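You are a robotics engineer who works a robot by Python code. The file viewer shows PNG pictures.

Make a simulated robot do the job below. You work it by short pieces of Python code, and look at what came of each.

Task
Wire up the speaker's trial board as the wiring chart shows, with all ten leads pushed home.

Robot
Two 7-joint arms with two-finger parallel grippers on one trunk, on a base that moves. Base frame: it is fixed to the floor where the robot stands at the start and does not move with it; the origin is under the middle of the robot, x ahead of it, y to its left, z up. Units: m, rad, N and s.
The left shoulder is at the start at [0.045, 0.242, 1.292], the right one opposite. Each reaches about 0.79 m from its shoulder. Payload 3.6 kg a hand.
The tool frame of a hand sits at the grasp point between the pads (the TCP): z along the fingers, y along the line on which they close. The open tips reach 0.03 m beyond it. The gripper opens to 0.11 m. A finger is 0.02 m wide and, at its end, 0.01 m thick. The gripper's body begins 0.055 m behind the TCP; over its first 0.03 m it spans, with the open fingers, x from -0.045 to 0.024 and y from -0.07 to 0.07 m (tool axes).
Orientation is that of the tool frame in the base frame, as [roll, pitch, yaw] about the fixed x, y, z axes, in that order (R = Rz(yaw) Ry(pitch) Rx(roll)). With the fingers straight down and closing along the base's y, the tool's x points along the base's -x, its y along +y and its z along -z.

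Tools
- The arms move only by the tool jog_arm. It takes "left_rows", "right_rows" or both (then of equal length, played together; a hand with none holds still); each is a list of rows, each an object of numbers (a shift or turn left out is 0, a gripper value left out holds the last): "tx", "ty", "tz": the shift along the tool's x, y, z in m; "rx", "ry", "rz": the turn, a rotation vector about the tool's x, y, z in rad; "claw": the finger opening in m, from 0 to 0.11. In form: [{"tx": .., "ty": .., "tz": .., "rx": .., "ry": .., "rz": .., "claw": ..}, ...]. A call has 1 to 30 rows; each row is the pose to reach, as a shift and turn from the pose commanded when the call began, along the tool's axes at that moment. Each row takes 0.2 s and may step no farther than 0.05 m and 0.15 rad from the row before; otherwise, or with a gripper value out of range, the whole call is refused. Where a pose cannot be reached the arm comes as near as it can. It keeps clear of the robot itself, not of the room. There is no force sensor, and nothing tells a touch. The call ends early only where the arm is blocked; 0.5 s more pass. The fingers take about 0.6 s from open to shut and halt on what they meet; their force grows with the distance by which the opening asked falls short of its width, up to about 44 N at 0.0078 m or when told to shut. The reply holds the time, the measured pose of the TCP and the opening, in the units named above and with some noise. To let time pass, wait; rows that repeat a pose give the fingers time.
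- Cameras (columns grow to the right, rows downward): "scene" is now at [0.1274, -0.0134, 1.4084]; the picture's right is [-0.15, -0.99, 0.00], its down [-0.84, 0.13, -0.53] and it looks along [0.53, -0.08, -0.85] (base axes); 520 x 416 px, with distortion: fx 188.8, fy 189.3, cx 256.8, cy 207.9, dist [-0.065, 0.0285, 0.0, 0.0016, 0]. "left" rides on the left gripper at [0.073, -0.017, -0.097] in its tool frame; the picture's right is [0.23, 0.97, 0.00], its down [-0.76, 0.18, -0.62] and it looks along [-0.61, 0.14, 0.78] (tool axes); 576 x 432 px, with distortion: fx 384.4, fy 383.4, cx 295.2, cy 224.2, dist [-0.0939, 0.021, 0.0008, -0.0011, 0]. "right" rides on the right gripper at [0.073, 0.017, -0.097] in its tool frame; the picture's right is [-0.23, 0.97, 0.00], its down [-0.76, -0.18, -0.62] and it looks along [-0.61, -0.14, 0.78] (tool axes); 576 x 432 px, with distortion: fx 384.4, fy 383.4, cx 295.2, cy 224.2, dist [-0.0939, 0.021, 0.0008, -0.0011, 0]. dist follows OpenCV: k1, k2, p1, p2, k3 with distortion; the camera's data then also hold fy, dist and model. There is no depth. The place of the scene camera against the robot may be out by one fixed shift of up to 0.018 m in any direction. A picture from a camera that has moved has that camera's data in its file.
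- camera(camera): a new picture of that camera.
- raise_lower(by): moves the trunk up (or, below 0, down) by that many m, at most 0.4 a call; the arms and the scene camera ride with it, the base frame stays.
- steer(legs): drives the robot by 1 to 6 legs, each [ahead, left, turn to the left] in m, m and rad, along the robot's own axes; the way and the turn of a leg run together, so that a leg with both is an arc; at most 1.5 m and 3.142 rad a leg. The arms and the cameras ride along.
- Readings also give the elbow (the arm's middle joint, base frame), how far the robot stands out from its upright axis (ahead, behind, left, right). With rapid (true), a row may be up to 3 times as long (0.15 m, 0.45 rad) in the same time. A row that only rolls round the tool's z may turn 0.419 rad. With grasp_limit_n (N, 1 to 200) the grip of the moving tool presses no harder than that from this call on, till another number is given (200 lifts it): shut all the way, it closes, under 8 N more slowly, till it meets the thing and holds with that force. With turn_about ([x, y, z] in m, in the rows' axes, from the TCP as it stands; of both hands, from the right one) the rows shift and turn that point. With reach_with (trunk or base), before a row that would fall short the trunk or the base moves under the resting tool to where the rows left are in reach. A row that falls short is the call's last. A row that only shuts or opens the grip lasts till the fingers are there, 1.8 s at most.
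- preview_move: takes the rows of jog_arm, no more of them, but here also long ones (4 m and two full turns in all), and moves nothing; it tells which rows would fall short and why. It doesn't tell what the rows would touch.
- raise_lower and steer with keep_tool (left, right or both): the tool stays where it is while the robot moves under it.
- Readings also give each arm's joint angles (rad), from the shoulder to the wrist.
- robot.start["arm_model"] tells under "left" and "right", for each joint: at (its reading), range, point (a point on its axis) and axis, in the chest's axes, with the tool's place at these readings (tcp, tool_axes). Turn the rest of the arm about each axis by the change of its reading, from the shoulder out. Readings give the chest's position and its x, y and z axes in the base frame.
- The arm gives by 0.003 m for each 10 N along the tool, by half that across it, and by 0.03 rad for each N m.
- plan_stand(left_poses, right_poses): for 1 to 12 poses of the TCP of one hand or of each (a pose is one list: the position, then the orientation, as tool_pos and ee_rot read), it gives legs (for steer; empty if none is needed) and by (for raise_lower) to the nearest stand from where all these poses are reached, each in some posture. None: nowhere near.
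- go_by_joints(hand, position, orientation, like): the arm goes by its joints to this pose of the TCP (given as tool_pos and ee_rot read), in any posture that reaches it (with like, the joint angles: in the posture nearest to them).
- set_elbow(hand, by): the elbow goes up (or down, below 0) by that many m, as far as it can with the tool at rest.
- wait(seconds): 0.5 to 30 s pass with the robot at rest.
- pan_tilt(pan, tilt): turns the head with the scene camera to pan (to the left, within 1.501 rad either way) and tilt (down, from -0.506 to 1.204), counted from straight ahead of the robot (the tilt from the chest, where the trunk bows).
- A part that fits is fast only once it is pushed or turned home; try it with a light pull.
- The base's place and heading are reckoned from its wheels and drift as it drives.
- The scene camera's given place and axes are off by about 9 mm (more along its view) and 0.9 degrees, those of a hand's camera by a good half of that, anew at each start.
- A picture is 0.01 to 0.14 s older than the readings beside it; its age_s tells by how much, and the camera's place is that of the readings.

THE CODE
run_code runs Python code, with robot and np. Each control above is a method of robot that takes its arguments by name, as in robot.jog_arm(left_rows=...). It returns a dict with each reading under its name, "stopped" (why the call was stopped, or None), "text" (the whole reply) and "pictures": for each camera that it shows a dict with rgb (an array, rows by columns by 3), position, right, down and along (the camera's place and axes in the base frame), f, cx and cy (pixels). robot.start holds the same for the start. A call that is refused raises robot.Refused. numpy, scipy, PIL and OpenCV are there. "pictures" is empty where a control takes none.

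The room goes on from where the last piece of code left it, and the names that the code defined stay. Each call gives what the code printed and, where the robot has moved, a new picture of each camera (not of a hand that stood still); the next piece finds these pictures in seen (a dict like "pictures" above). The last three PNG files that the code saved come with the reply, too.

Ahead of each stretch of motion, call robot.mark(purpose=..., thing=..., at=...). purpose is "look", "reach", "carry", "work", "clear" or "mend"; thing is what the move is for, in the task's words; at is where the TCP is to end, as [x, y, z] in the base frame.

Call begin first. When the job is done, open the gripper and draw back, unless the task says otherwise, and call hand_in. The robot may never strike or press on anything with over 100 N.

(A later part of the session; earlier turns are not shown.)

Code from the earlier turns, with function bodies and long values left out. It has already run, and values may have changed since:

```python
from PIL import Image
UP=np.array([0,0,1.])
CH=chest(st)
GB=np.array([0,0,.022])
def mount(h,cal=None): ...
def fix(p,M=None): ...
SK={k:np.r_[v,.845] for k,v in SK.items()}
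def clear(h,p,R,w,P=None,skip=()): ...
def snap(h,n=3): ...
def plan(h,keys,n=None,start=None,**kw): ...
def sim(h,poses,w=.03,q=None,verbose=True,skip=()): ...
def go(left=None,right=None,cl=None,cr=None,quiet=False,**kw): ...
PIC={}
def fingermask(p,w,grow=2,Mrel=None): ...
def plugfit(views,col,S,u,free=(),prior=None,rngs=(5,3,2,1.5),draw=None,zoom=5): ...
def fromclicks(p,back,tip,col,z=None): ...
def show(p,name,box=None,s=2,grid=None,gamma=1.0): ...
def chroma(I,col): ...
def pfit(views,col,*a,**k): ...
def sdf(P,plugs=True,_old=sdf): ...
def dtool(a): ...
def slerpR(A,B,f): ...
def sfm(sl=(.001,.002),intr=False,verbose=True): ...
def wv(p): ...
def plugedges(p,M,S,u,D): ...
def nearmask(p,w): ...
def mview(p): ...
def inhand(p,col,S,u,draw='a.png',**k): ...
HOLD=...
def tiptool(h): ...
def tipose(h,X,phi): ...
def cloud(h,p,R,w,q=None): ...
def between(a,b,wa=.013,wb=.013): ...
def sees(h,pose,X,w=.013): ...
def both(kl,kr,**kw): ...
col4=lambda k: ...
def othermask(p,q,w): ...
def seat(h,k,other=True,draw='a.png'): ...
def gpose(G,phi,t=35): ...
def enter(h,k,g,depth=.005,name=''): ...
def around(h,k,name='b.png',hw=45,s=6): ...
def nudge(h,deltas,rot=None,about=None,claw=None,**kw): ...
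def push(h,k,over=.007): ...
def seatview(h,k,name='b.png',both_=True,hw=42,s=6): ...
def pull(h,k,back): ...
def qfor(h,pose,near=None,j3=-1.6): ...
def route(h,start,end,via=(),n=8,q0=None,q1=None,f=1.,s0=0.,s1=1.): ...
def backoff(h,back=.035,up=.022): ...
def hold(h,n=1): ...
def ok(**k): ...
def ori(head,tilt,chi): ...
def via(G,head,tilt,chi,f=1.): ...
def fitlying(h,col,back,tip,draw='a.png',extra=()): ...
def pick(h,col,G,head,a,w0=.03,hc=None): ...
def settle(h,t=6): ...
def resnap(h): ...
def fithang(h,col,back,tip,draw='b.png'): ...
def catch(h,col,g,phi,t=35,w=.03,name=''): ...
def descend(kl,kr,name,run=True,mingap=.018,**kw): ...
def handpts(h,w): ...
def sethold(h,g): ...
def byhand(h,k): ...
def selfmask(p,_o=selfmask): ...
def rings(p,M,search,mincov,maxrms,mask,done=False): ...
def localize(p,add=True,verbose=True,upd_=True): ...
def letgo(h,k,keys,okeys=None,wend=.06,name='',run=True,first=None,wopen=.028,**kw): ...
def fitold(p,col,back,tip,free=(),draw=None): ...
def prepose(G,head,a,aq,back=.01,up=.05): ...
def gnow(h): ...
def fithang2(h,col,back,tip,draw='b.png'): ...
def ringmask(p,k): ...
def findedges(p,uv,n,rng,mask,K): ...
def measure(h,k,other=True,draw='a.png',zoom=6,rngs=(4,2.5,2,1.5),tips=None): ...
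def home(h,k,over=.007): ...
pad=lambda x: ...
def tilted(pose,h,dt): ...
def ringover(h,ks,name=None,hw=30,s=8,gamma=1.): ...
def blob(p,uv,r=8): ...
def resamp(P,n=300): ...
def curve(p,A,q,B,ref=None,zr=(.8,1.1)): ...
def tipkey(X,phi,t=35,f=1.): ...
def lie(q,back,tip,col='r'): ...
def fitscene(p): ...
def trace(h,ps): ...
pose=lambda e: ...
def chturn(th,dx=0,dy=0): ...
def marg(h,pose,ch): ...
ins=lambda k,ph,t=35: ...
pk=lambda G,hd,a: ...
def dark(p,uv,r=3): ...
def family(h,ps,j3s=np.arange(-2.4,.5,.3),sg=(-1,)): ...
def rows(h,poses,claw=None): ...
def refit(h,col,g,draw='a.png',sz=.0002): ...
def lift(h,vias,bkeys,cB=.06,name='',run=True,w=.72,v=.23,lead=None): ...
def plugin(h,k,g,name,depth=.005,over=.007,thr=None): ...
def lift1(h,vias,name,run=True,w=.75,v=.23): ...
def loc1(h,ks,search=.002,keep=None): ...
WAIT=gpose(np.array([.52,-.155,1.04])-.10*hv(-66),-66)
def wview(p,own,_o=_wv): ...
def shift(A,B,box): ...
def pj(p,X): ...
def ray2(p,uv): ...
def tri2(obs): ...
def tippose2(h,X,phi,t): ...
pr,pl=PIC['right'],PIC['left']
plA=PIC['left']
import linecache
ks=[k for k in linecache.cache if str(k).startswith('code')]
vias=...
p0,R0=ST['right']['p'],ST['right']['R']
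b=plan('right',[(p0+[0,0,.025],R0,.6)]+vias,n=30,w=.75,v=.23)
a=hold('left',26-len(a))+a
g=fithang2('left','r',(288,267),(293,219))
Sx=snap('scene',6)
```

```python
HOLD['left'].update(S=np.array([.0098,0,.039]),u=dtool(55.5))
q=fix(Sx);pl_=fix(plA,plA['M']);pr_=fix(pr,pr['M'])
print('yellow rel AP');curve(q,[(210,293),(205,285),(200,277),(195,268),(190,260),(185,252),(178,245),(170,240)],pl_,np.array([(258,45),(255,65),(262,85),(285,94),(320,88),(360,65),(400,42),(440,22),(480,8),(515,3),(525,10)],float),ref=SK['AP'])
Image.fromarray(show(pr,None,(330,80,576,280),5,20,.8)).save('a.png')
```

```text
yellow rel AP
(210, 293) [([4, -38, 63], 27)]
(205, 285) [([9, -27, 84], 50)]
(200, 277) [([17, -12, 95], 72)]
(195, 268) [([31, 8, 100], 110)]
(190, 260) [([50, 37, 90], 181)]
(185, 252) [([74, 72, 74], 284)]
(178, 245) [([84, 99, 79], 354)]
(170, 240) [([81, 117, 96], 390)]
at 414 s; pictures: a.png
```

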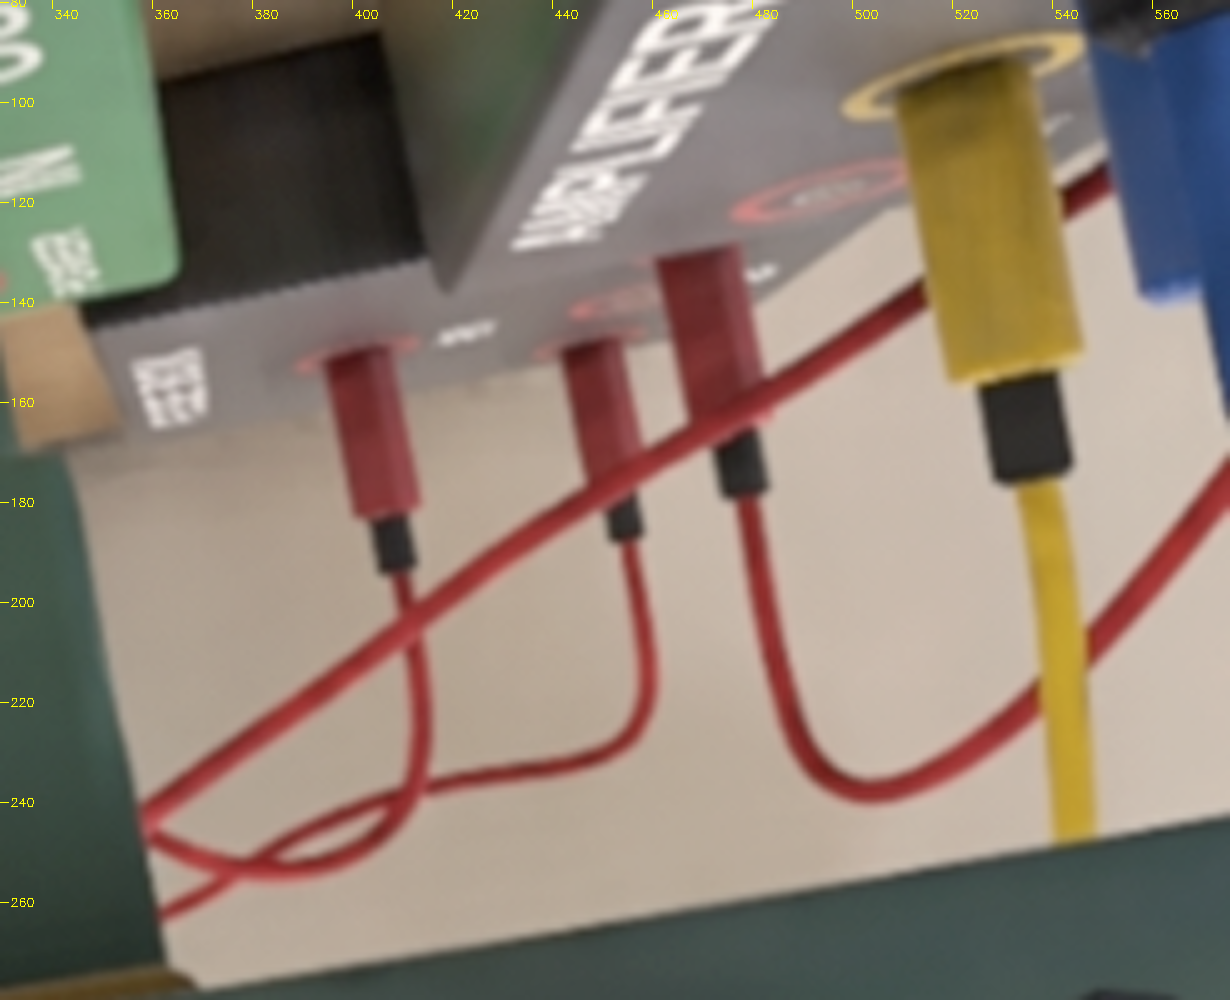

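```python
print('red rel AP');curve(q,[(195.5,268),(194.5,280),(195.3,290),(197,298),(199,306),(201.5,315)],pr_,np.array([(358,243),(412,204),(452,176),(478,162),(515,138),(545,119),(575,100)],float),ref=SK['AP'])
print('FC strand');curve(q,[(175,283),(180,289),(182.5,300),(182.5,312)],pr_,np.array([(479,180),(483,205),(490,230),(503,238),(525,229),(550,207),(575,173)],float),ref=SK['AP'])
print('FA strand rel FB');curve(q,[(145,277),(143,270),(146,260),(151,250)],pr_,np.array([(455,188),(459,210),(456,226),(440,233),(410,238),(380,251),(362,262)],float),ref=SK['FB'])
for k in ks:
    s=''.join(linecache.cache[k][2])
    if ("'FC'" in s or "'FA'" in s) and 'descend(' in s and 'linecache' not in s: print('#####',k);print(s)
```

```text
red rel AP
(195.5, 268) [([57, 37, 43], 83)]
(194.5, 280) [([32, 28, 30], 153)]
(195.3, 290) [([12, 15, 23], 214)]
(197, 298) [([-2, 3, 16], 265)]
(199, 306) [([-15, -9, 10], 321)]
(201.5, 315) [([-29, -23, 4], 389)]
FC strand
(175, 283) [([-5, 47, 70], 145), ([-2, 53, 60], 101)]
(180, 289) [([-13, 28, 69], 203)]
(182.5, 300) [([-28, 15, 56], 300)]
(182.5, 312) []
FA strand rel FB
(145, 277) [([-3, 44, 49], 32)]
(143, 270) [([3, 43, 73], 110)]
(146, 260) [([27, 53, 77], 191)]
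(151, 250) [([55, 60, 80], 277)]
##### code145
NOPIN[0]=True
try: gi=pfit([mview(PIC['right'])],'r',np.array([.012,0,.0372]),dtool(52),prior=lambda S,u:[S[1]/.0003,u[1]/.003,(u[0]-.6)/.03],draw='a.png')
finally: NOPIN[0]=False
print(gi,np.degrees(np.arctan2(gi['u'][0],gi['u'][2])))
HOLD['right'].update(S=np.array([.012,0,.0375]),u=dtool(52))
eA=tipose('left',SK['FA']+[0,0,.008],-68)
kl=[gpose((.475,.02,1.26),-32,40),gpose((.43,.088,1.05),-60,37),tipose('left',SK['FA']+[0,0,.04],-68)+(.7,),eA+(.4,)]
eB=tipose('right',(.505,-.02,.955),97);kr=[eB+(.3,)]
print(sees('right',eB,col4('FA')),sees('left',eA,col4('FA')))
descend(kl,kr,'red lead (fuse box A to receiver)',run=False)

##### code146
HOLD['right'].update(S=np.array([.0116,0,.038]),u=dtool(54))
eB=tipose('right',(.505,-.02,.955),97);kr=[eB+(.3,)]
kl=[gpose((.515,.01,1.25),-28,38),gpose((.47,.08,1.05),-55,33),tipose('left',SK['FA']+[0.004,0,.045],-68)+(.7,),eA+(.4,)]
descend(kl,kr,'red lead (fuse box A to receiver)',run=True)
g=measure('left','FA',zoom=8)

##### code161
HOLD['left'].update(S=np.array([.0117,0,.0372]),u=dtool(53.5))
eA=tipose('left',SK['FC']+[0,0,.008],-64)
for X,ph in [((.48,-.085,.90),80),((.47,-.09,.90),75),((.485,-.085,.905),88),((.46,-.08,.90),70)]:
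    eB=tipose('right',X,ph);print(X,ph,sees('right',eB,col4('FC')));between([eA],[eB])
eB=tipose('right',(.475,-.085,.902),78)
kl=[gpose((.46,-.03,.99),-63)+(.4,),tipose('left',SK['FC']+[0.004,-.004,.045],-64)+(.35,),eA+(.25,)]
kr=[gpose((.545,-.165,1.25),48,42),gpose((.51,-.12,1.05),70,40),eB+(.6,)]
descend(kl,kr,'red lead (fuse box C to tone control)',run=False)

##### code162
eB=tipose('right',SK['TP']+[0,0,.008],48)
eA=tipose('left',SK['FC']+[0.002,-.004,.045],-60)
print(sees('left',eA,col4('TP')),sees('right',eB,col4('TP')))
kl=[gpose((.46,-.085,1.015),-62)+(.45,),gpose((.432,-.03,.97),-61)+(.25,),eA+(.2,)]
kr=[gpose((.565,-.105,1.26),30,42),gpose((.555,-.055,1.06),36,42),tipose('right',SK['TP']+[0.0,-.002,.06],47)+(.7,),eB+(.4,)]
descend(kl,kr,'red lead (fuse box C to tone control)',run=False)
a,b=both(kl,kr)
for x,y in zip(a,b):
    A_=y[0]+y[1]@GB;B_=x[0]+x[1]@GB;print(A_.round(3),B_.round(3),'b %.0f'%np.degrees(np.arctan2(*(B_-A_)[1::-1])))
at 414 s; pictures: none, as the robot has not moved
```

```python
AP=SK['AP']
STR={'d1':AP+np.array([(104,6,30),(95,15,65),(75,32,60),(57,37,43),(32,28,30),(12,15,23),(-2,3,16),(-15,-9,10),(-29,-23,4),(-55,-40,-5)])*1e-3,
'd2':AP+np.array([(-3,60,38),(-2,53,60),(-5,47,70),(-13,28,69),(-28,15,56),(-50,0,30),(-70,-15,0)])*1e-3,
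'f':AP+np.array([(2,-42,38),(4,-38,63),(9,-27,84),(17,-12,95),(31,8,100),(50,37,90),(74,72,74),(84,99,79),(81,117,96),(85,90,100),(92,30,85),(100,-30,85),(106,-65,72),(108,-78,30)])*1e-3,
'b':SK['FB']+np.array([(-2,42,38),(-3,44,49),(3,43,73),(27,53,77),(55,60,80)])*1e-3}
STRP={k:resamp3 for k,resamp3 in((k,np.concatenate([np.linspace(v[i],v[i+1],12) for i in range(len(v)-1)])) for k,v in STR.items())}
for k in('AI','AO','FC','FA','FIN','TP','TI','TO'): STRP['p'+k]=SK[k]+np.linspace(0,.038,20)[:,None]*UP
def occl(h,pose,X):
    o=pose[0]+pose[1]@mount(h)[:3,3];out=[]
    for x in np.atleast_2d(X):
        v=x-o;L=np.linalg.norm(v);v/=L;best=(9,'')
        for k,P in STRP.items():
            s=(P-o)@v;d=np.linalg.norm(P-o-s[:,None]*v,axis=1)-(.006 if k[0]=='p' else .002);m=(s>0)&(s<L)
            if m.any(): best=min(best,(round(float((d/s*L)[m].min())*1e3),k))
        out.append(best)
    return out
def near(h,pose,w=.0104):
    o={}
    for n,v in handpts(h,w).items():
        X=v@pose[1].T+pose[0];o[n]=min((round(float(np.linalg.norm(X[:,None]-P[None],axis=2).min())*1e3)-2,k) for k,P in STRP.items() if k[0]!='p')
    return o
for ph in (40,90,105,115,125,135):
    P=tipose('right',AP-[0,0,.0093],ph);P2=tipose('right',AP+[0,0,.003],ph);print(ph,marg('right',P,CH),clear('right',*P,.02,None,('plugAP',)),near('right',P),occl('right',P2,[AP,AP+[0,0,.012]]))
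for ph in (-55,-65,-75,-90,-105):
    eA=tipose('left',SK['FB']+[0,0,.007],ph);P=tipose('left',SK['FB']-[0,0,.0093],ph);print(ph,clear('left',*P,.02,None,('plugFB',))['finger'],near('left',P),occl('left',eA,[SK['FB'],SK['FB']+[0,0,.012]]))
```

```text
40 (0.31, 2) {'finger': (-0.0013, 'plugAI'), 'body': (0.0292, 'plugAO'), 'cam': (0.0966, 'A'), 'wrist': (0.0796, 'plugAO')} {'finger': (0, 'd1'), 'body': (25, 'f'), 'cam': (87, 'd2')} [(-2, 'd1'), (1, 'd1')]
90 (0.58, 2) {'finger': (0.0015, 'plugAI'), 'body': (0.0209, 'plugAO'), 'cam': (0.0173, 'plugCI'), 'wrist': (0.0513, 'plugAO')} {'finger': (-1, 'f'), 'body': (14, 'f'), 'cam': (98, 'f')} [(3, 'pAI'), (3, 'd1')]
105 (0.59, 2) {'finger': (-0.0019, 'plugAI'), 'body': (0.0209, 'plugAO'), 'cam': (0.0196, 'plugCH'), 'wrist': (0.0528, 'plugAO')} {'finger': (-1, 'f'), 'body': (13, 'f'), 'cam': (92, 'f')} [(-4, 'pAI'), (-4, 'pAI')]
115 (0.57, 2) {'finger': (-0.0007, 'plugAI'), 'body': (0.0209, 'plugAO'), 'cam': (0.0213, 'plugCH'), 'wrist': (0.0566, 'plugAO')} {'finger': (0, 'd1'), 'body': (8, 'f'), 'cam': (71, 'f')} [(6, 'pAI'), (5, 'd1')]
125 (0.53, 2) {'finger': (-0.0012, 'plugAI'), 'body': (0.021, 'plugAO'), 'cam': (0.0245, 'plugCH'), 'wrist': (0.0624, 'plugAO')} {'finger': (-1, 'd1'), 'body': (2, 'f'), 'cam': (49, 'f')} [(9, ''), (9, '')]
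135 (0.47, 2) {'finger': (-0.0069, 'plugAI'), 'body': (0.0227, 'plugAO'), 'cam': (0.0238, 'plugTO'), 'wrist': (0.0587, 'plugTO')} {'finger': (-1, 'd1'), 'body': (0, 'f'), 'cam': (28, 'f')} [(9, ''), (9, '')]
-55 (0.0033, 'plugFA') {'finger': (0, 'b'), 'body': (13, 'b'), 'cam': (104, 'b')} [(9, ''), (9, '')]
-65 (0.006, 'plugFA') {'finger': (3, 'b'), 'body': (8, 'b'), 'cam': (98, 'b')} [(9, ''), (9, '')]
-75 (0.0062, 'plugFA') {'finger': (4, 'b'), 'body': (6, 'b'), 'cam': (94, 'b')} [(9, ''), (9, '')]
-90 (0.0082, 'plugFA') {'finger': (0, 'b'), 'body': (0, 'b'), 'cam': (85, 'b')} [(1, 'pFA'), (1, 'pFA')]
-105 (0.0059, 'plugFA') {'finger': (0, 'b'), 'body': (1, 'b'), 'cam': (73, 'b')} [(-3, 'pFA'), (-3, 'pFA')]
at 414 s; pictures: none, as the robot has not moved
```

```python
FB=SK['FB'];eA=tipose('left',FB+[0,0,.007],-66)
X4=np.array([FB,FB+[0,0,.008],FB+[0,0,.018],FB+[0,0,.04]])
for d,ph in [((.045,-.03,.03),118),((.045,-.03,.06),110),((.05,-.03,.04),100),((.06,-.03,.04),105),((.06,-.035,.06),100),((.065,-.03,.03),110),((.05,-.035,.04),90),((.045,-.03,.10),100),((.045,-.03,.10),118)]:
    eB=tipose('right',AP+d,ph);print(d,ph,sees('right',eB,X4),occl('right',eB,X4),near('right',eB)['finger'],near('right',eB)['body']);between([eA],[eB])
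```

```text
(0.045, -0.03, 0.03) 118 [([290, 157], 'hid'), ([291, 167], 'hid'), ([293, 179], 'hid'), ([297, 206], 'hid')] [(0, 'd1'), (2, 'd1'), (8, 'pFC'), (9, '')] (18, 'f') (32, 'f')
hands min gap (0.129, 0) max grip distance 0.155
(0.045, -0.03, 0.06) 110 [([309, 118], 'ok'), ([310, 127], 'hid'), ([312, 139], 'hid'), ([317, 165], 'hid')] [(4, 'pFC'), (4, 'pFC'), (4, 'pFC'), (9, '')] (18, 'f') (61, 'f')
hands min gap (0.139, 0) max grip distance 0.163
(0.05, -0.03, 0.04) 100 [([350, 133], 'ok'), ([351, 142], 'ok'), ([354, 154], 'hid'), ([359, 181], 'hid')] [(1, 'pFC'), (1, 'pFC'), (1, 'pFC'), (6, 'd2')] (24, 'f') (49, 'f')
hands min gap (0.131, 0) max grip distance 0.158
(0.06, -0.03, 0.04) 105 [([346, 136], 'ok'), ([348, 145], 'ok'), ([351, 157], 'hid'), ([356, 184], 'hid')] [(1, 'd1'), (5, 'pFC'), (5, 'pFC'), (9, '')] (12, 'f') (48, 'f')
hands min gap (0.136, 0) max grip distance 0.163
(0.06, -0.035, 0.06) 100 [([356, 111], 'ok'), ([358, 120], 'ok'), ([361, 131], 'ok'), ([366, 157], 'ok')] [(2, 'pFC'), (3, 'pFC'), (2, 'pFC'), (8, 'd2')] (21, 'f') (69, 'f')
hands min gap (0.146, 0) max grip distance 0.173
(0.065, -0.03, 0.03) 110 [([339, 151], 'hid'), ([341, 161], 'hid'), ([343, 172], 'hid'), ([348, 199], 'hid')] [(0, 'd1'), (2, 'd1'), (8, 'pFC'), (9, '')] (3, 'f') (40, 'f')
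hands min gap (0.137, 0) max grip distance 0.163
(0.05, -0.035, 0.04) 90 [([380, 125], 'ok'), ([382, 134], 'ok'), ([385, 147], 'ok'), ([391, 174], 'ok')] [(-3, 'pFC'), (-3, 'pFC'), (-3, 'pFC'), (1, 'd2')] (24, 'f') (58, 'f')
hands min gap (0.133, 0) max grip distance 0.163
(0.045, -0.03, 0.1) 100 [([330, 67], 'ok'), ([332, 75], 'ok'), ([334, 86], 'ok'), ([339, 110], 'ok')] [(0, 'pFC'), (0, 'pFC'), (2, 'pFC'), (1, 'f')] (37, 'f') (101, 'f')
hands min gap (0.141, 0) max grip distance 0.182
(0.045, -0.03, 0.1) 118 [([277, 80], 'ok'), ([279, 88], 'ok'), ([280, 99], 'ok'), ([284, 123], 'hid')] [(8, 'pFC'), (8, 'pFC'), (8, 'pFC'), (9, '')] (40, 'f') (96, 'f')
hands min gap (0.144, 0) max grip distance 0.182
at 414 s; pictures: none, as the robot has not moved
```

```python
eB=tipose('right',AP+[.045,-.03,.10],118)
kl=[gpose((.485,-.06,1.04),-66)+(.55,),gpose((.428,.045,.995),-66)+(.5,),tipose('left',FB+[.002,-.001,.045],-66)+(.45,),eA+(.3,)]
kr=[gpose((.52,-.165,1.27),62,41),gpose((.495,-.115,1.10),98,40),eB+(.6,)]
a,b=both(kl,kr)
for x,y in zip(a,b):
    A_=y[0]+y[1]@GB;B_=x[0]+x[1]@GB;print(A_.round(3),B_.round(3),'%.3f'%np.linalg.norm(A_-B_),near('left',x)['finger'])
descend(kl,kr,'red lead (fuse B to amplifier POWER)',run=False)
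```

```text
[ 0.501 -0.194  1.436] [ 0.543 -0.181  1.041] 0.398 (120, 'f')
[ 0.502 -0.193  1.432] [ 0.541 -0.177  1.041] 0.393 (117, 'f')
[ 0.503 -0.191  1.421] [ 0.536 -0.166  1.041] 0.382 (111, 'f')
[ 0.505 -0.188  1.401] [ 0.527 -0.147  1.041] 0.363 (104, 'f')
[ 0.509 -0.183  1.373] [ 0.517 -0.126  1.041] 0.337 (96, 'f')
[ 0.512 -0.177  1.34 ] [ 0.507 -0.105  1.04 ] 0.309 (89, 'f')
[ 0.515 -0.17   1.307] [ 0.496 -0.083  1.039] 0.282 (86, 'f')
[ 0.515 -0.163  1.274] [ 0.486 -0.063  1.037] 0.260 (75, 'f')
[ 0.514 -0.156  1.245] [ 0.476 -0.043  1.032] 0.244 (64, 'f')
[ 0.512 -0.148  1.214] [ 0.466 -0.025  1.025] 0.231 (57, 'f')
[ 0.508 -0.139  1.185] [ 0.456 -0.007  1.017] 0.220 (57, 'f')
[ 0.503 -0.131  1.156] [0.446 0.012 1.009] 0.213 (60, 'f')
[ 0.499 -0.123  1.128] [0.437 0.028 0.999] 0.208 (62, 'f')
[ 0.495 -0.116  1.102] [0.43  0.04  0.987] 0.204 (60, 'd2')
[ 0.491 -0.11   1.08 ] [0.425 0.047 0.971] 0.202 (52, 'd2')
[ 0.486 -0.104  1.059] [0.422 0.052 0.952] 0.199 (40, 'd2')
[ 0.482 -0.098  1.039] [0.42  0.054 0.934] 0.195 (30, 'b')
[ 0.478 -0.093  1.02 ] [0.418 0.056 0.918] 0.191 (18, 'b')
[ 0.475 -0.089  1.004] [0.417 0.057 0.903] 0.186 (10, 'b')
[ 0.473 -0.086  0.992] [0.416 0.057 0.892] 0.184 (3, 'b')
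[ 0.471 -0.084  0.986] [0.416 0.058 0.886] 0.182 (1, 'b')
[ 0.471 -0.084  0.983] [0.415 0.058 0.883] 0.182 (1, 'b')
[ 0.471 -0.084  0.982] [0.415 0.058 0.882] 0.182 (1, 'b')
left n 23 err 0.0001 dq 0.11 margin 0.28 q [ 0.09  0.95 -0.05  2.13  1.95 -1.69 -0.34] el [0.09 0.22 1.01] {'finger': (0.0147, 'plugFA', 22), 'body': (0.0492, 'plugFA', 22), 'cam': (0.104, 'F', 22), 'wrist': (0.086, 'plugFA', 22), 'arm': (0.0796, 'sill', 13)}
right n 23 err 0.0001 dq 0.14 margin 0.36 q [ 1.13  0.14 -1.03  1.71  1.89 -1.7  -0.01] el [ 0.48 -0.47  1.03] {'finger': (0.0799, 'plugAI', 22), 'body': (0.1369, 'plugAO', 22), 'cam': (0.1105, 'plugWO', 22), 'wrist': (0.1614, 'plugWO', 22), 'arm': (0.1085, 'O', 22)}
hands min gap (0.144, 21) max grip distance 0.398
at 414 s; pictures: scene
```

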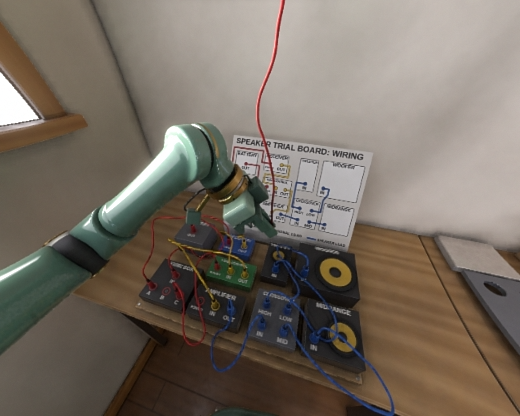

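```python
descend(kl,kr,'red lead (fuse B to amplifier POWER)',run=True)
HIDE=False
g=measure('left','FB',zoom=8)
Sx=snap('scene',4);show(Sx,'b.png',(110,190,310,370),5,10,.75)
```

```text
left n 23 err 0.0001 dq 0.11 margin 0.28 q [ 0.09  0.95 -0.05  2.13  1.95 -1.69 -0.34] el [0.09 0.22 1.01] {'finger': (0.0147, 'plugFA', 22), 'body': (0.0492, 'plugFA', 22), 'cam': (0.104, 'F', 22), 'wrist': (0.086, 'plugFA', 22), 'arm': (0.0796, 'sill', 13)}
right n 23 err 0.0001 dq 0.14 margin 0.36 q [ 1.13  0.14 -1.03  1.71  1.89 -1.7  -0.01] el [ 0.48 -0.47  1.03] {'finger': (0.0799, 'plugAI', 22), 'body': (0.1369, 'plugAO', 22), 'cam': (0.1105, 'plugWO', 22), 'wrist': (0.1614, 'plugWO', 22), 'arm': (0.1085, 'O', 22)}
hands min gap (0.144, 21) max grip distance 0.398
left t 419.0 p [0.413  0.0684 0.9015] err mm [ 2.6 -0.7  0.9] rot mrad [-0.6  1.5 -0.8] w 0.0104 q [ 0.11  0.92 -0.03  2.13  1.96 -1.74 -0.31] el [0.09 0.22 1.  ] rd [-1.4 -0.3  1. ]
right t 419.0 p [ 0.4789 -0.0947  1.0017] err mm [1.6 1.5 2.5] rot mrad [ 1.2  1.5 -2.7] w 0.01 q [ 1.14  0.15 -1.03  1.72  1.89 -1.69  0.  ] el [ 0.49 -0.47  1.03] rd [-2.4 -0.5 -1.5]
["left joints allow a turn about the tool's z of: [3.142, -3.491]", "right joints allow a turn about the tool's z of: [3.84, -3.142]"]
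left loc ['FA', 'FB', 'FC', 'AP', 'RP'] [ 0.9 -0.1  1.9  0.3  0.5 -1.4] px [0.43 0.04 0.46 0.06 0.43]
right loc ['FB', 'BO'] [-0.1 -0.9  0.1 -0.2 -0.9  0.5] px [0.02 0.02]
left FB tip off mm [2.59 0.89 9.89] tilt deg [-1.5  3.2] in hand [10.9 -0.  38.2] 38.1 0.0 res [(32, 0.18), (22, 0.43)] sd [0.11 0.13 0.07]
at 419 s; pictures: scene, right, left, a.png, b.png
```

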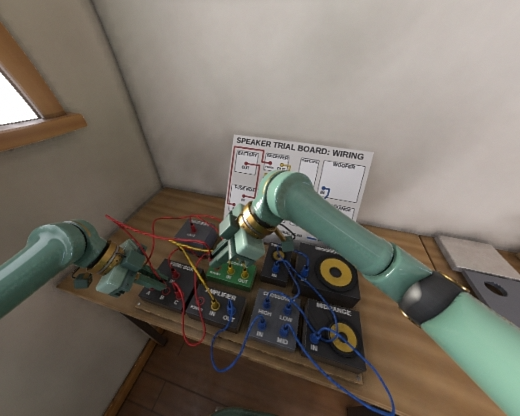

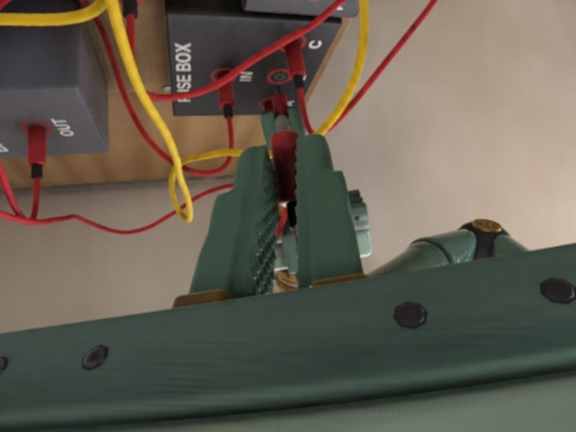

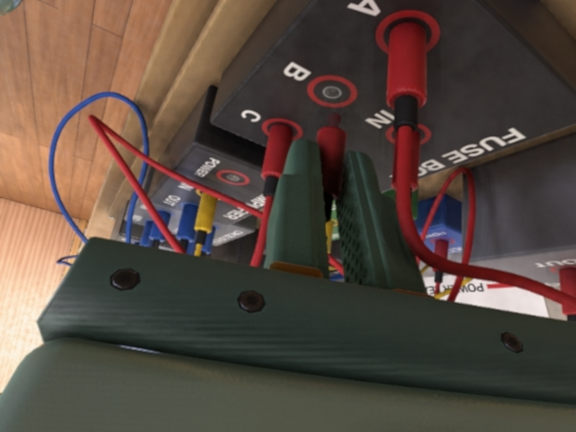

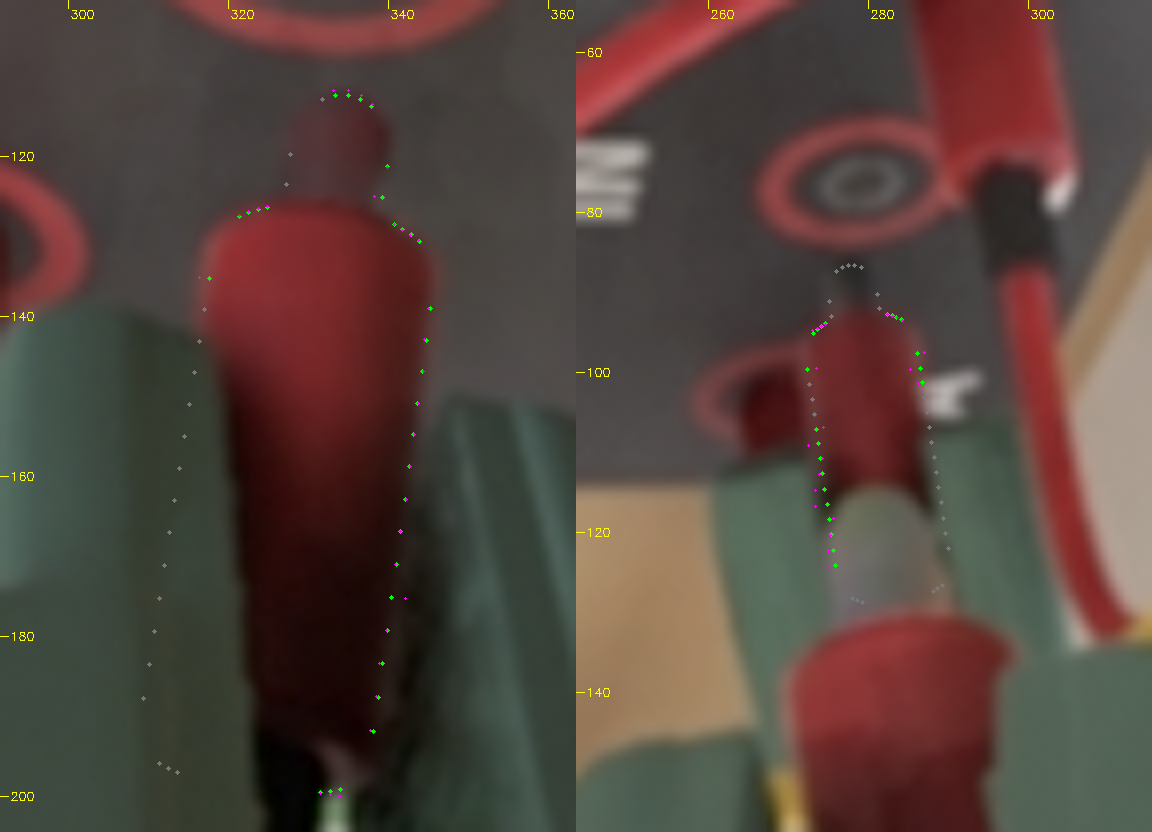

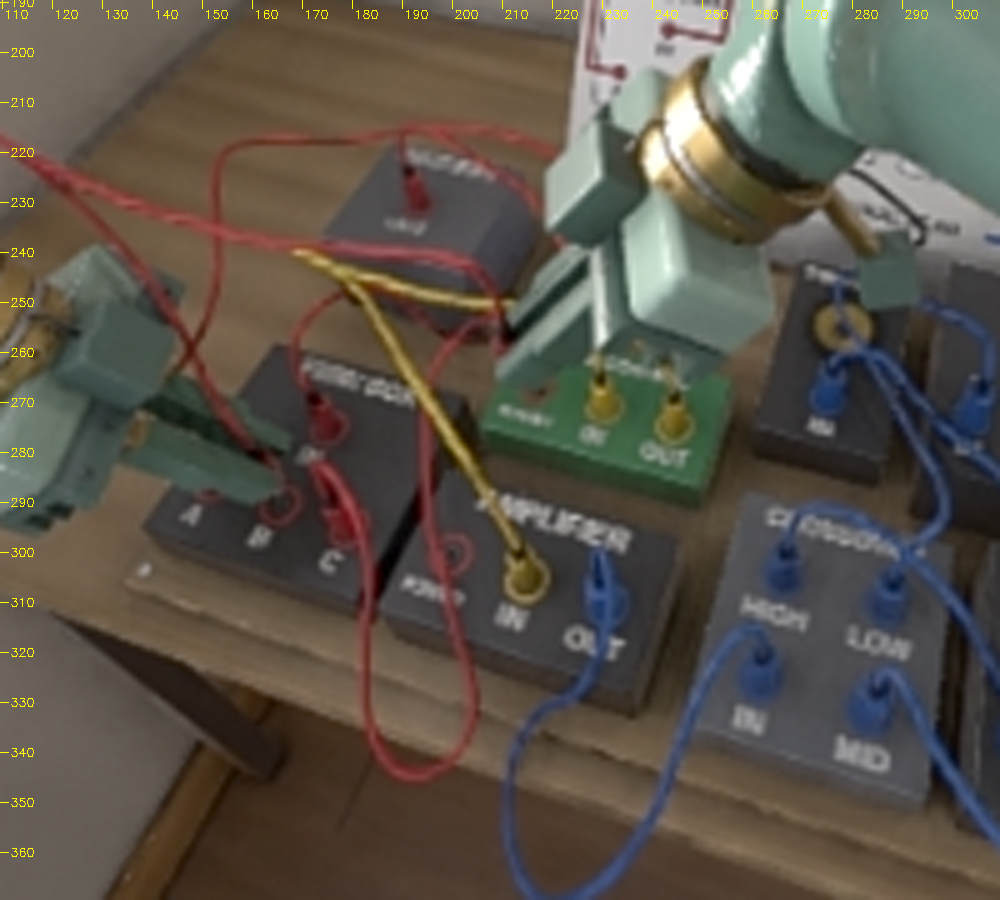

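```python
plugin('left','FB',g,'red plug into fuse box B',depth=.004,thr=.0018)
```

```text
["left joints allow a turn about the tool's z of: [3.142, -3.665]"]
left t 420.3 moved [ -5.3    3.07 -12.47] asked [ -3.84   1.74 -14.73] rot [-52.2 -31.2   1.1] w 0.0104 rings 4
tip by hand [-1.25  1.53 -1.77]
depth -1.8 slip 0.4
CHECK
at 421 s; pictures: scene, left, b.png
```

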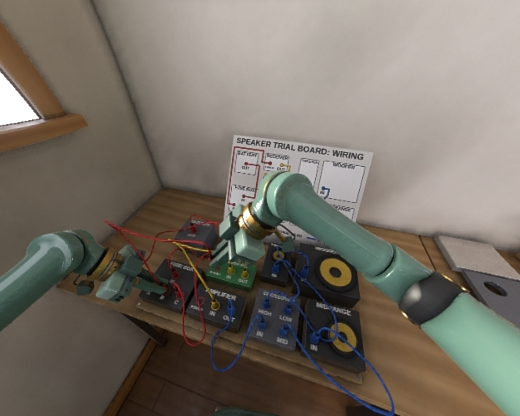

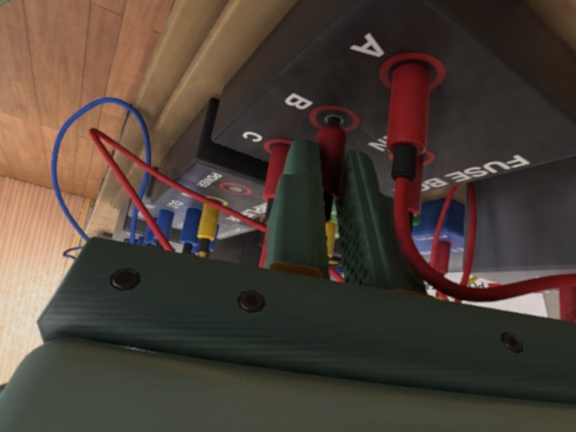

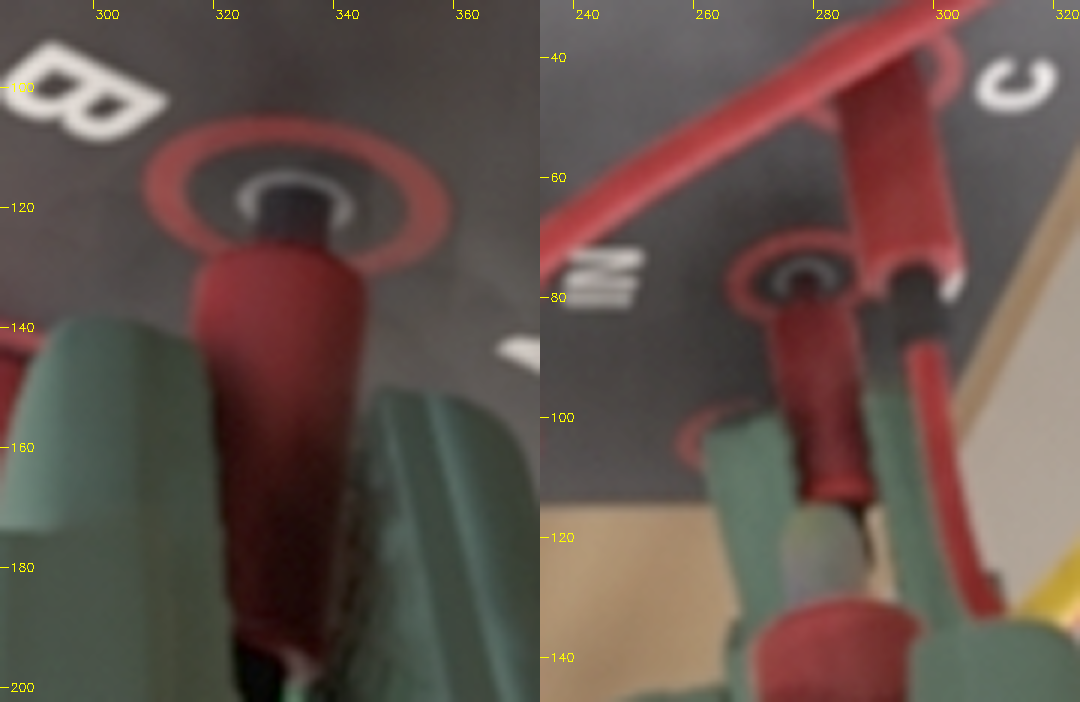

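```python
g=measure('left','FB',zoom=8)
p=PIC['left'];R_,t_=p['Tt'][:3,:3],p['Tt'][:3,3]
g1=pfit([wview(p,True)],'r',g['S'],g['u'],prior=lambda S,u:np.r_[(S+u*(SK['FB'][2]-S[2])/u[2]-SK['FB'])[:2]/.0002,u[:2]/.03],draw='b.png',zoom=6,rngs=(3,2,1.5))
print('pinned',((g1['S']-SK['FB'])*1e3).round(2),np.degrees(g1['u'][:2]).round(1),(R_.T@(g1['S']-t_)*1e3).round(1),g1['res'])
```

```text
left FB tip off mm [ 0.32 -0.45 -2.9 ] tilt deg [ 0.8 -0.5] in hand [ 9.7  0.6 40.5] 37.2 0.2 res [(33, 0.28), (29, 0.64)] sd [0.11 0.14 0.08]
pinned [-0.26  0.28  6.89] [ 2.  -1.6] [10.1  0.4 39.6] [(33, 0.2)]
at 421 s; pictures: a.png, b.png
```

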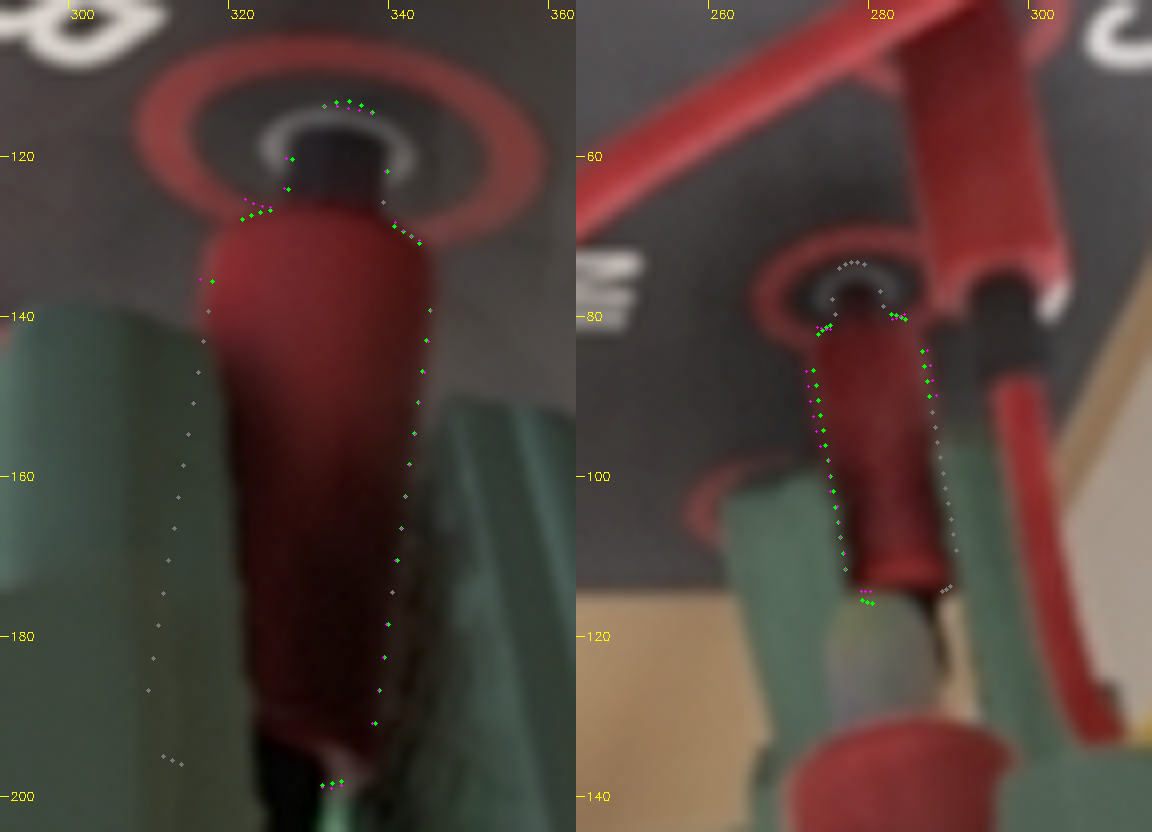

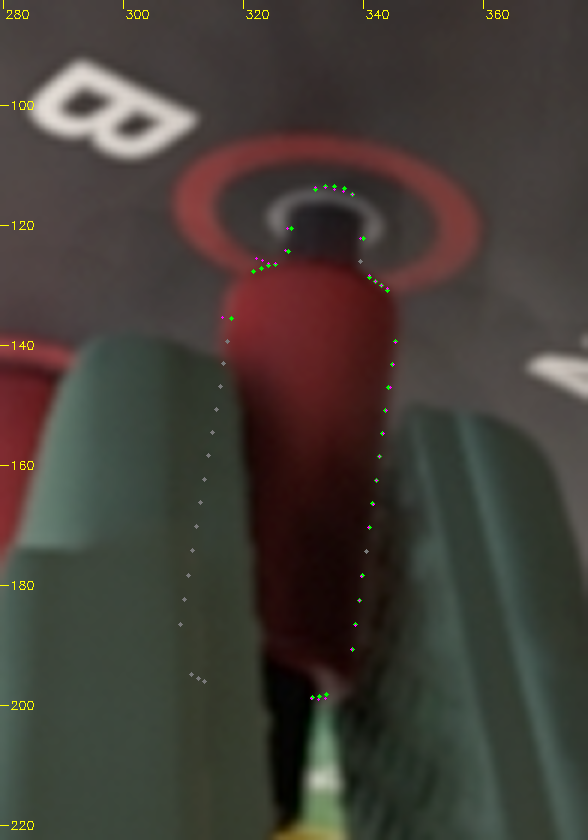

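```python
HOLD['left'].update(S=np.array([.0099,.0005,.0401]),u=dtool(53))
home('left','FB',.006)
```

```text
["left joints allow a turn about the tool's z of: [2.967, -3.665]"]
left t 421.4 moved [-0.15 -0.29 -6.87] asked [  0.    0.  -12.6] rot [-6.3 -9.2  0.4] w 0.0104 rings 3
shoulder by hand [ 0.2  -0.58 -0.1 ]
["left joints allow a turn about the tool's z of: [2.967, -3.665]"]
left t 422.0 moved [ 0.39 -0.19  0.13] asked [0.  0.  7.2] rot [ 3.1  8.6 -0.2] w 0.0104 rings 2
shoulder by hand [-0.14 -0.11  0.28]
at 422 s; pictures: scene, left, b.png
```

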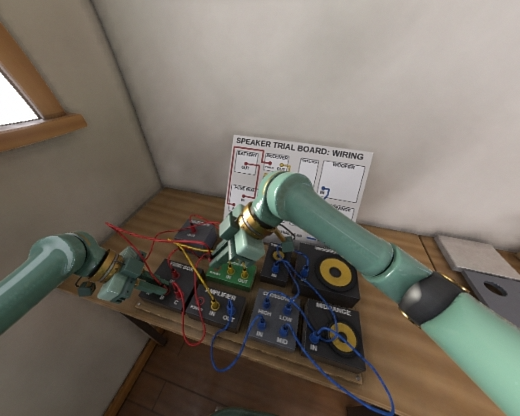

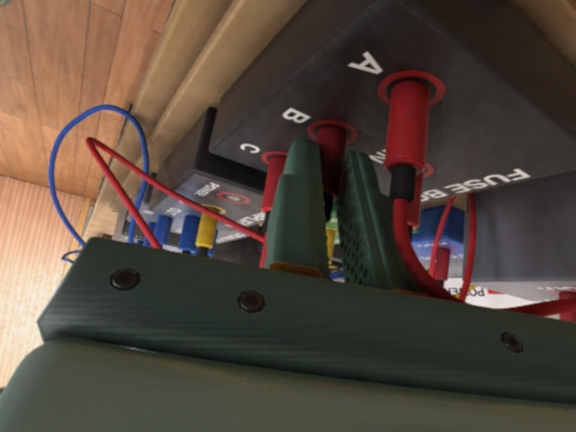

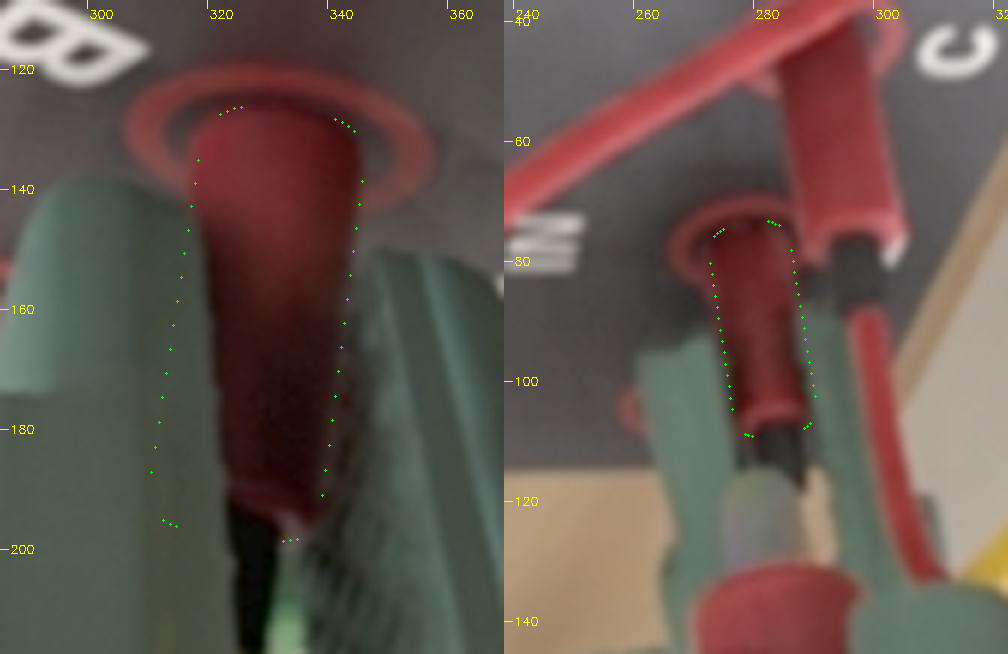

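```python
STRP['pFB']=FB+np.linspace(0,.09,30)[:,None]*UP
X4=np.array([AP,AP+[0,0,.008],AP+[.014,-.016,.003],AP+[.014,-.016,.015],AP+[0,0,.035]])
Hs=HOLD['left'];HOLD['left']=None
for d,ph,t in [((-.012,.025,.07),-66,37),((-.02,.03,.07),-60,37),((-.025,.035,.075),-55,37),((-.03,.03,.07),-66,37),((-.03,.04,.075),-60,42),((-.04,.03,.065),-60,37)]:
    P=gpose(FB+d,ph,t);print(d,ph,sees('left',P,X4,.03),occl('left',P,X4),marg('left',P,CH),clear('left',*P,.03)['finger'])
HOLD['left']=Hs
for d in [(.04,-.028,.06),(.036,-.027,.03),(.028,-.024,.012),(.02,-.02,.006),(.014,-.016,.005),(.007,-.008,.004),(0,0,.003)]:
    P=tipose('right',AP+d,118);ax=AP+d+np.linspace(0,.04,20)[:,None]*UP
    print(d,near('right',P),clear('right',*P,.0104,None,('plugAP',))['finger'],'plug-d1 %.1f'%(np.linalg.norm(ax[:,None]-STRP['d1'][None],axis=2).min()*1e3),sees('right',P,[AP]),occl('right',P,[AP]))
```

```text
(-0.012, 0.025, 0.07) -66 [([246, 146], 'hid'), ([244, 156], 'hid'), ([251, 163], 'hid'), ([248, 177], 'hid'), ([236, 191], 'hid')] [(9, ''), (4, 'd1'), (3, 'd1'), (4, 'd1'), (9, '')] (0.38, 4) (0.0177, 'plugFA')
(-0.02, 0.03, 0.07) -60 [([234, 146], 'ok'), ([232, 156], 'ok'), ([238, 162], 'ok'), ([235, 176], 'ok'), ([225, 190], 'ok')] [(9, ''), (4, 'd1'), (2, 'd1'), (4, 'd1'), (9, '')] (0.33, 4) (0.0176, 'plugFA')
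(-0.025, 0.035, 0.075) -55 [([223, 139], 'ok'), ([220, 149], 'ok'), ([224, 155], 'ok'), ([221, 168], 'ok'), ([213, 182], 'ok')] [(9, ''), (4, 'd1'), (2, 'd1'), (5, 'd1'), (9, '')] (0.28, 4) (0.0229, 'plugFA')
(-0.03, 0.03, 0.07) -66 [([263, 157], 'hid'), ([261, 167], 'hid'), ([268, 172], 'hid'), ([265, 186], 'hid'), ([255, 200], 'hid')] [(9, ''), (4, 'd1'), (3, 'd1'), (4, 'd1'), (9, '')] (0.35, 4) (0.0176, 'plugFA')
(-0.03, 0.04, 0.075) -60 [([243, 131], 'ok'), ([241, 141], 'ok'), ([246, 146], 'hid'), ([243, 159], 'hid'), ([234, 174], 'ok')] [(9, ''), (4, 'd1'), (3, 'd1'), (3, 'd1'), (9, '')] (0.36, 4) (0.0235, 'plugFA')
(-0.04, 0.03, 0.065) -60 [([255, 163], 'hid'), ([253, 172], 'hid'), ([257, 177], 'hid'), ([254, 190], 'hid'), ([246, 206], 'hid')] [(9, ''), (4, 'd1'), (3, 'd1'), (4, 'd1'), (9, '')] (0.28, 4) (0.0167, 'plugFA')
(0.04, -0.028, 0.06) {'finger': (14, 'f'), 'body': (58, 'f'), 'cam': (98, 'f')} (0.042, 'plugAI') plug-d1 62.4 [([322, 45], 'ok')] [(9, '')]
(0.036, -0.027, 0.03) {'finger': (16, 'f'), 'body': (29, 'f'), 'cam': (88, 'f')} (0.0194, 'plugAI') plug-d1 48.5 [([325, 91], 'ok')] [(9, '')]
(0.028, -0.024, 0.012) {'finger': (9, 'f'), 'body': (9, 'f'), 'cam': (80, 'f')} (0.0106, 'plugAI') plug-d1 40.0 [([319, 119], 'ok')] [(9, '')]
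(0.02, -0.02, 0.006) {'finger': (0, 'f'), 'body': (4, 'f'), 'cam': (77, 'f')} (0.0038, 'plugAI') plug-d1 31.8 [([308, 126], 'ok')] [(9, '')]
(0.014, -0.016, 0.005) {'finger': (1, 'f'), 'body': (1, 'f'), 'cam': (75, 'f')} (0.0005, 'plugAI') plug-d1 24.8 [([299, 124], 'ok')] [(9, '')]
(0.007, -0.008, 0.004) {'finger': (1, 'f'), 'body': (4, 'f'), 'cam': (71, 'f')} (-0.0031, 'plugAI') plug-d1 14.2 [([290, 117], 'ok')] [(9, '')]
(0, 0, 0.003) {'finger': (2, 'f'), 'body': (6, 'f'), 'cam': (67, 'f')} (0.0025, 'plugAI') plug-d1 3.6 [([280, 109], 'ok')] [(9, '')]
at 422 s; pictures: none, as the robot has not moved
```

```python
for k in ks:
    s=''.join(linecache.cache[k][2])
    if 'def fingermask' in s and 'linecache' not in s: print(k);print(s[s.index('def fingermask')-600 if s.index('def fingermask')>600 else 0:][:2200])
Image.fromarray(show(PIC['right'],None,(170,110,390,310),5,20,.7)).save('a.png')
```

```text
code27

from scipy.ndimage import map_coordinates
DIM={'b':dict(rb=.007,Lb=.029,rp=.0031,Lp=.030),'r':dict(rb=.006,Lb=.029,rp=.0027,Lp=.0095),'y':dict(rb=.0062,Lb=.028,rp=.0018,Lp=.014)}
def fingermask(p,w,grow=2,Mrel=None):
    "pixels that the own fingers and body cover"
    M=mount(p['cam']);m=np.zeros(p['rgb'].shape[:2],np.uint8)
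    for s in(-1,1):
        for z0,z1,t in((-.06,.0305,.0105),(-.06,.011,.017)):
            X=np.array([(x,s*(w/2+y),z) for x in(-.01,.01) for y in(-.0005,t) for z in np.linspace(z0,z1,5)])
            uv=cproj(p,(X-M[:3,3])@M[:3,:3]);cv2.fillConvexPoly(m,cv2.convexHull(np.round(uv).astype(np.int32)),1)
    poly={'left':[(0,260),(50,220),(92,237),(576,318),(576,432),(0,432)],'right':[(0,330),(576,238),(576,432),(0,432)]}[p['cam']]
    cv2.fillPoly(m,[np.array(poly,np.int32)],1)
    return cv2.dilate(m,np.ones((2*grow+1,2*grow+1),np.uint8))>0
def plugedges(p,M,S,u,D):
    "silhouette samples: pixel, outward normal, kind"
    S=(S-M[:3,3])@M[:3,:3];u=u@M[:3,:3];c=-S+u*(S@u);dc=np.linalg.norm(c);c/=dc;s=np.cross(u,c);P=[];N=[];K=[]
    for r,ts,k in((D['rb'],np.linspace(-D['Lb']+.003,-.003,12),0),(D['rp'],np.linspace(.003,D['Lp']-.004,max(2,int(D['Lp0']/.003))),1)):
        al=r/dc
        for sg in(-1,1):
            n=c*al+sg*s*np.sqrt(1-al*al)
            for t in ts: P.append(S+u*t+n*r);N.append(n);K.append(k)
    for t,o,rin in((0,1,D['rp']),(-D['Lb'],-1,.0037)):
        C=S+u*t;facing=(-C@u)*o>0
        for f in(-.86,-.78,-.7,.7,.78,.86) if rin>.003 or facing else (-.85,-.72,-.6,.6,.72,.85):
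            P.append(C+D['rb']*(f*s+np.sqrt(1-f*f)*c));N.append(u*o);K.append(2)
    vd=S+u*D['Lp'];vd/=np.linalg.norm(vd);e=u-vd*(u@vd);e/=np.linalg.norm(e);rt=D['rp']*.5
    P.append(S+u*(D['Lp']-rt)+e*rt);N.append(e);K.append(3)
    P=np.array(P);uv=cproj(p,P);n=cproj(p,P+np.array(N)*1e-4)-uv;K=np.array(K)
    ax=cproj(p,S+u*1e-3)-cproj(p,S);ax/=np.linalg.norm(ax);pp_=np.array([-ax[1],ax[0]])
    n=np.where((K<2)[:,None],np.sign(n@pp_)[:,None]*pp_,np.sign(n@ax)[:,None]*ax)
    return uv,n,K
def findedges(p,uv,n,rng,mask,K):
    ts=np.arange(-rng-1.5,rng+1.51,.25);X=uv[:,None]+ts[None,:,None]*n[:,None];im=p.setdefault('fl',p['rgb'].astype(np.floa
at 422 s; pictures: a.png
```

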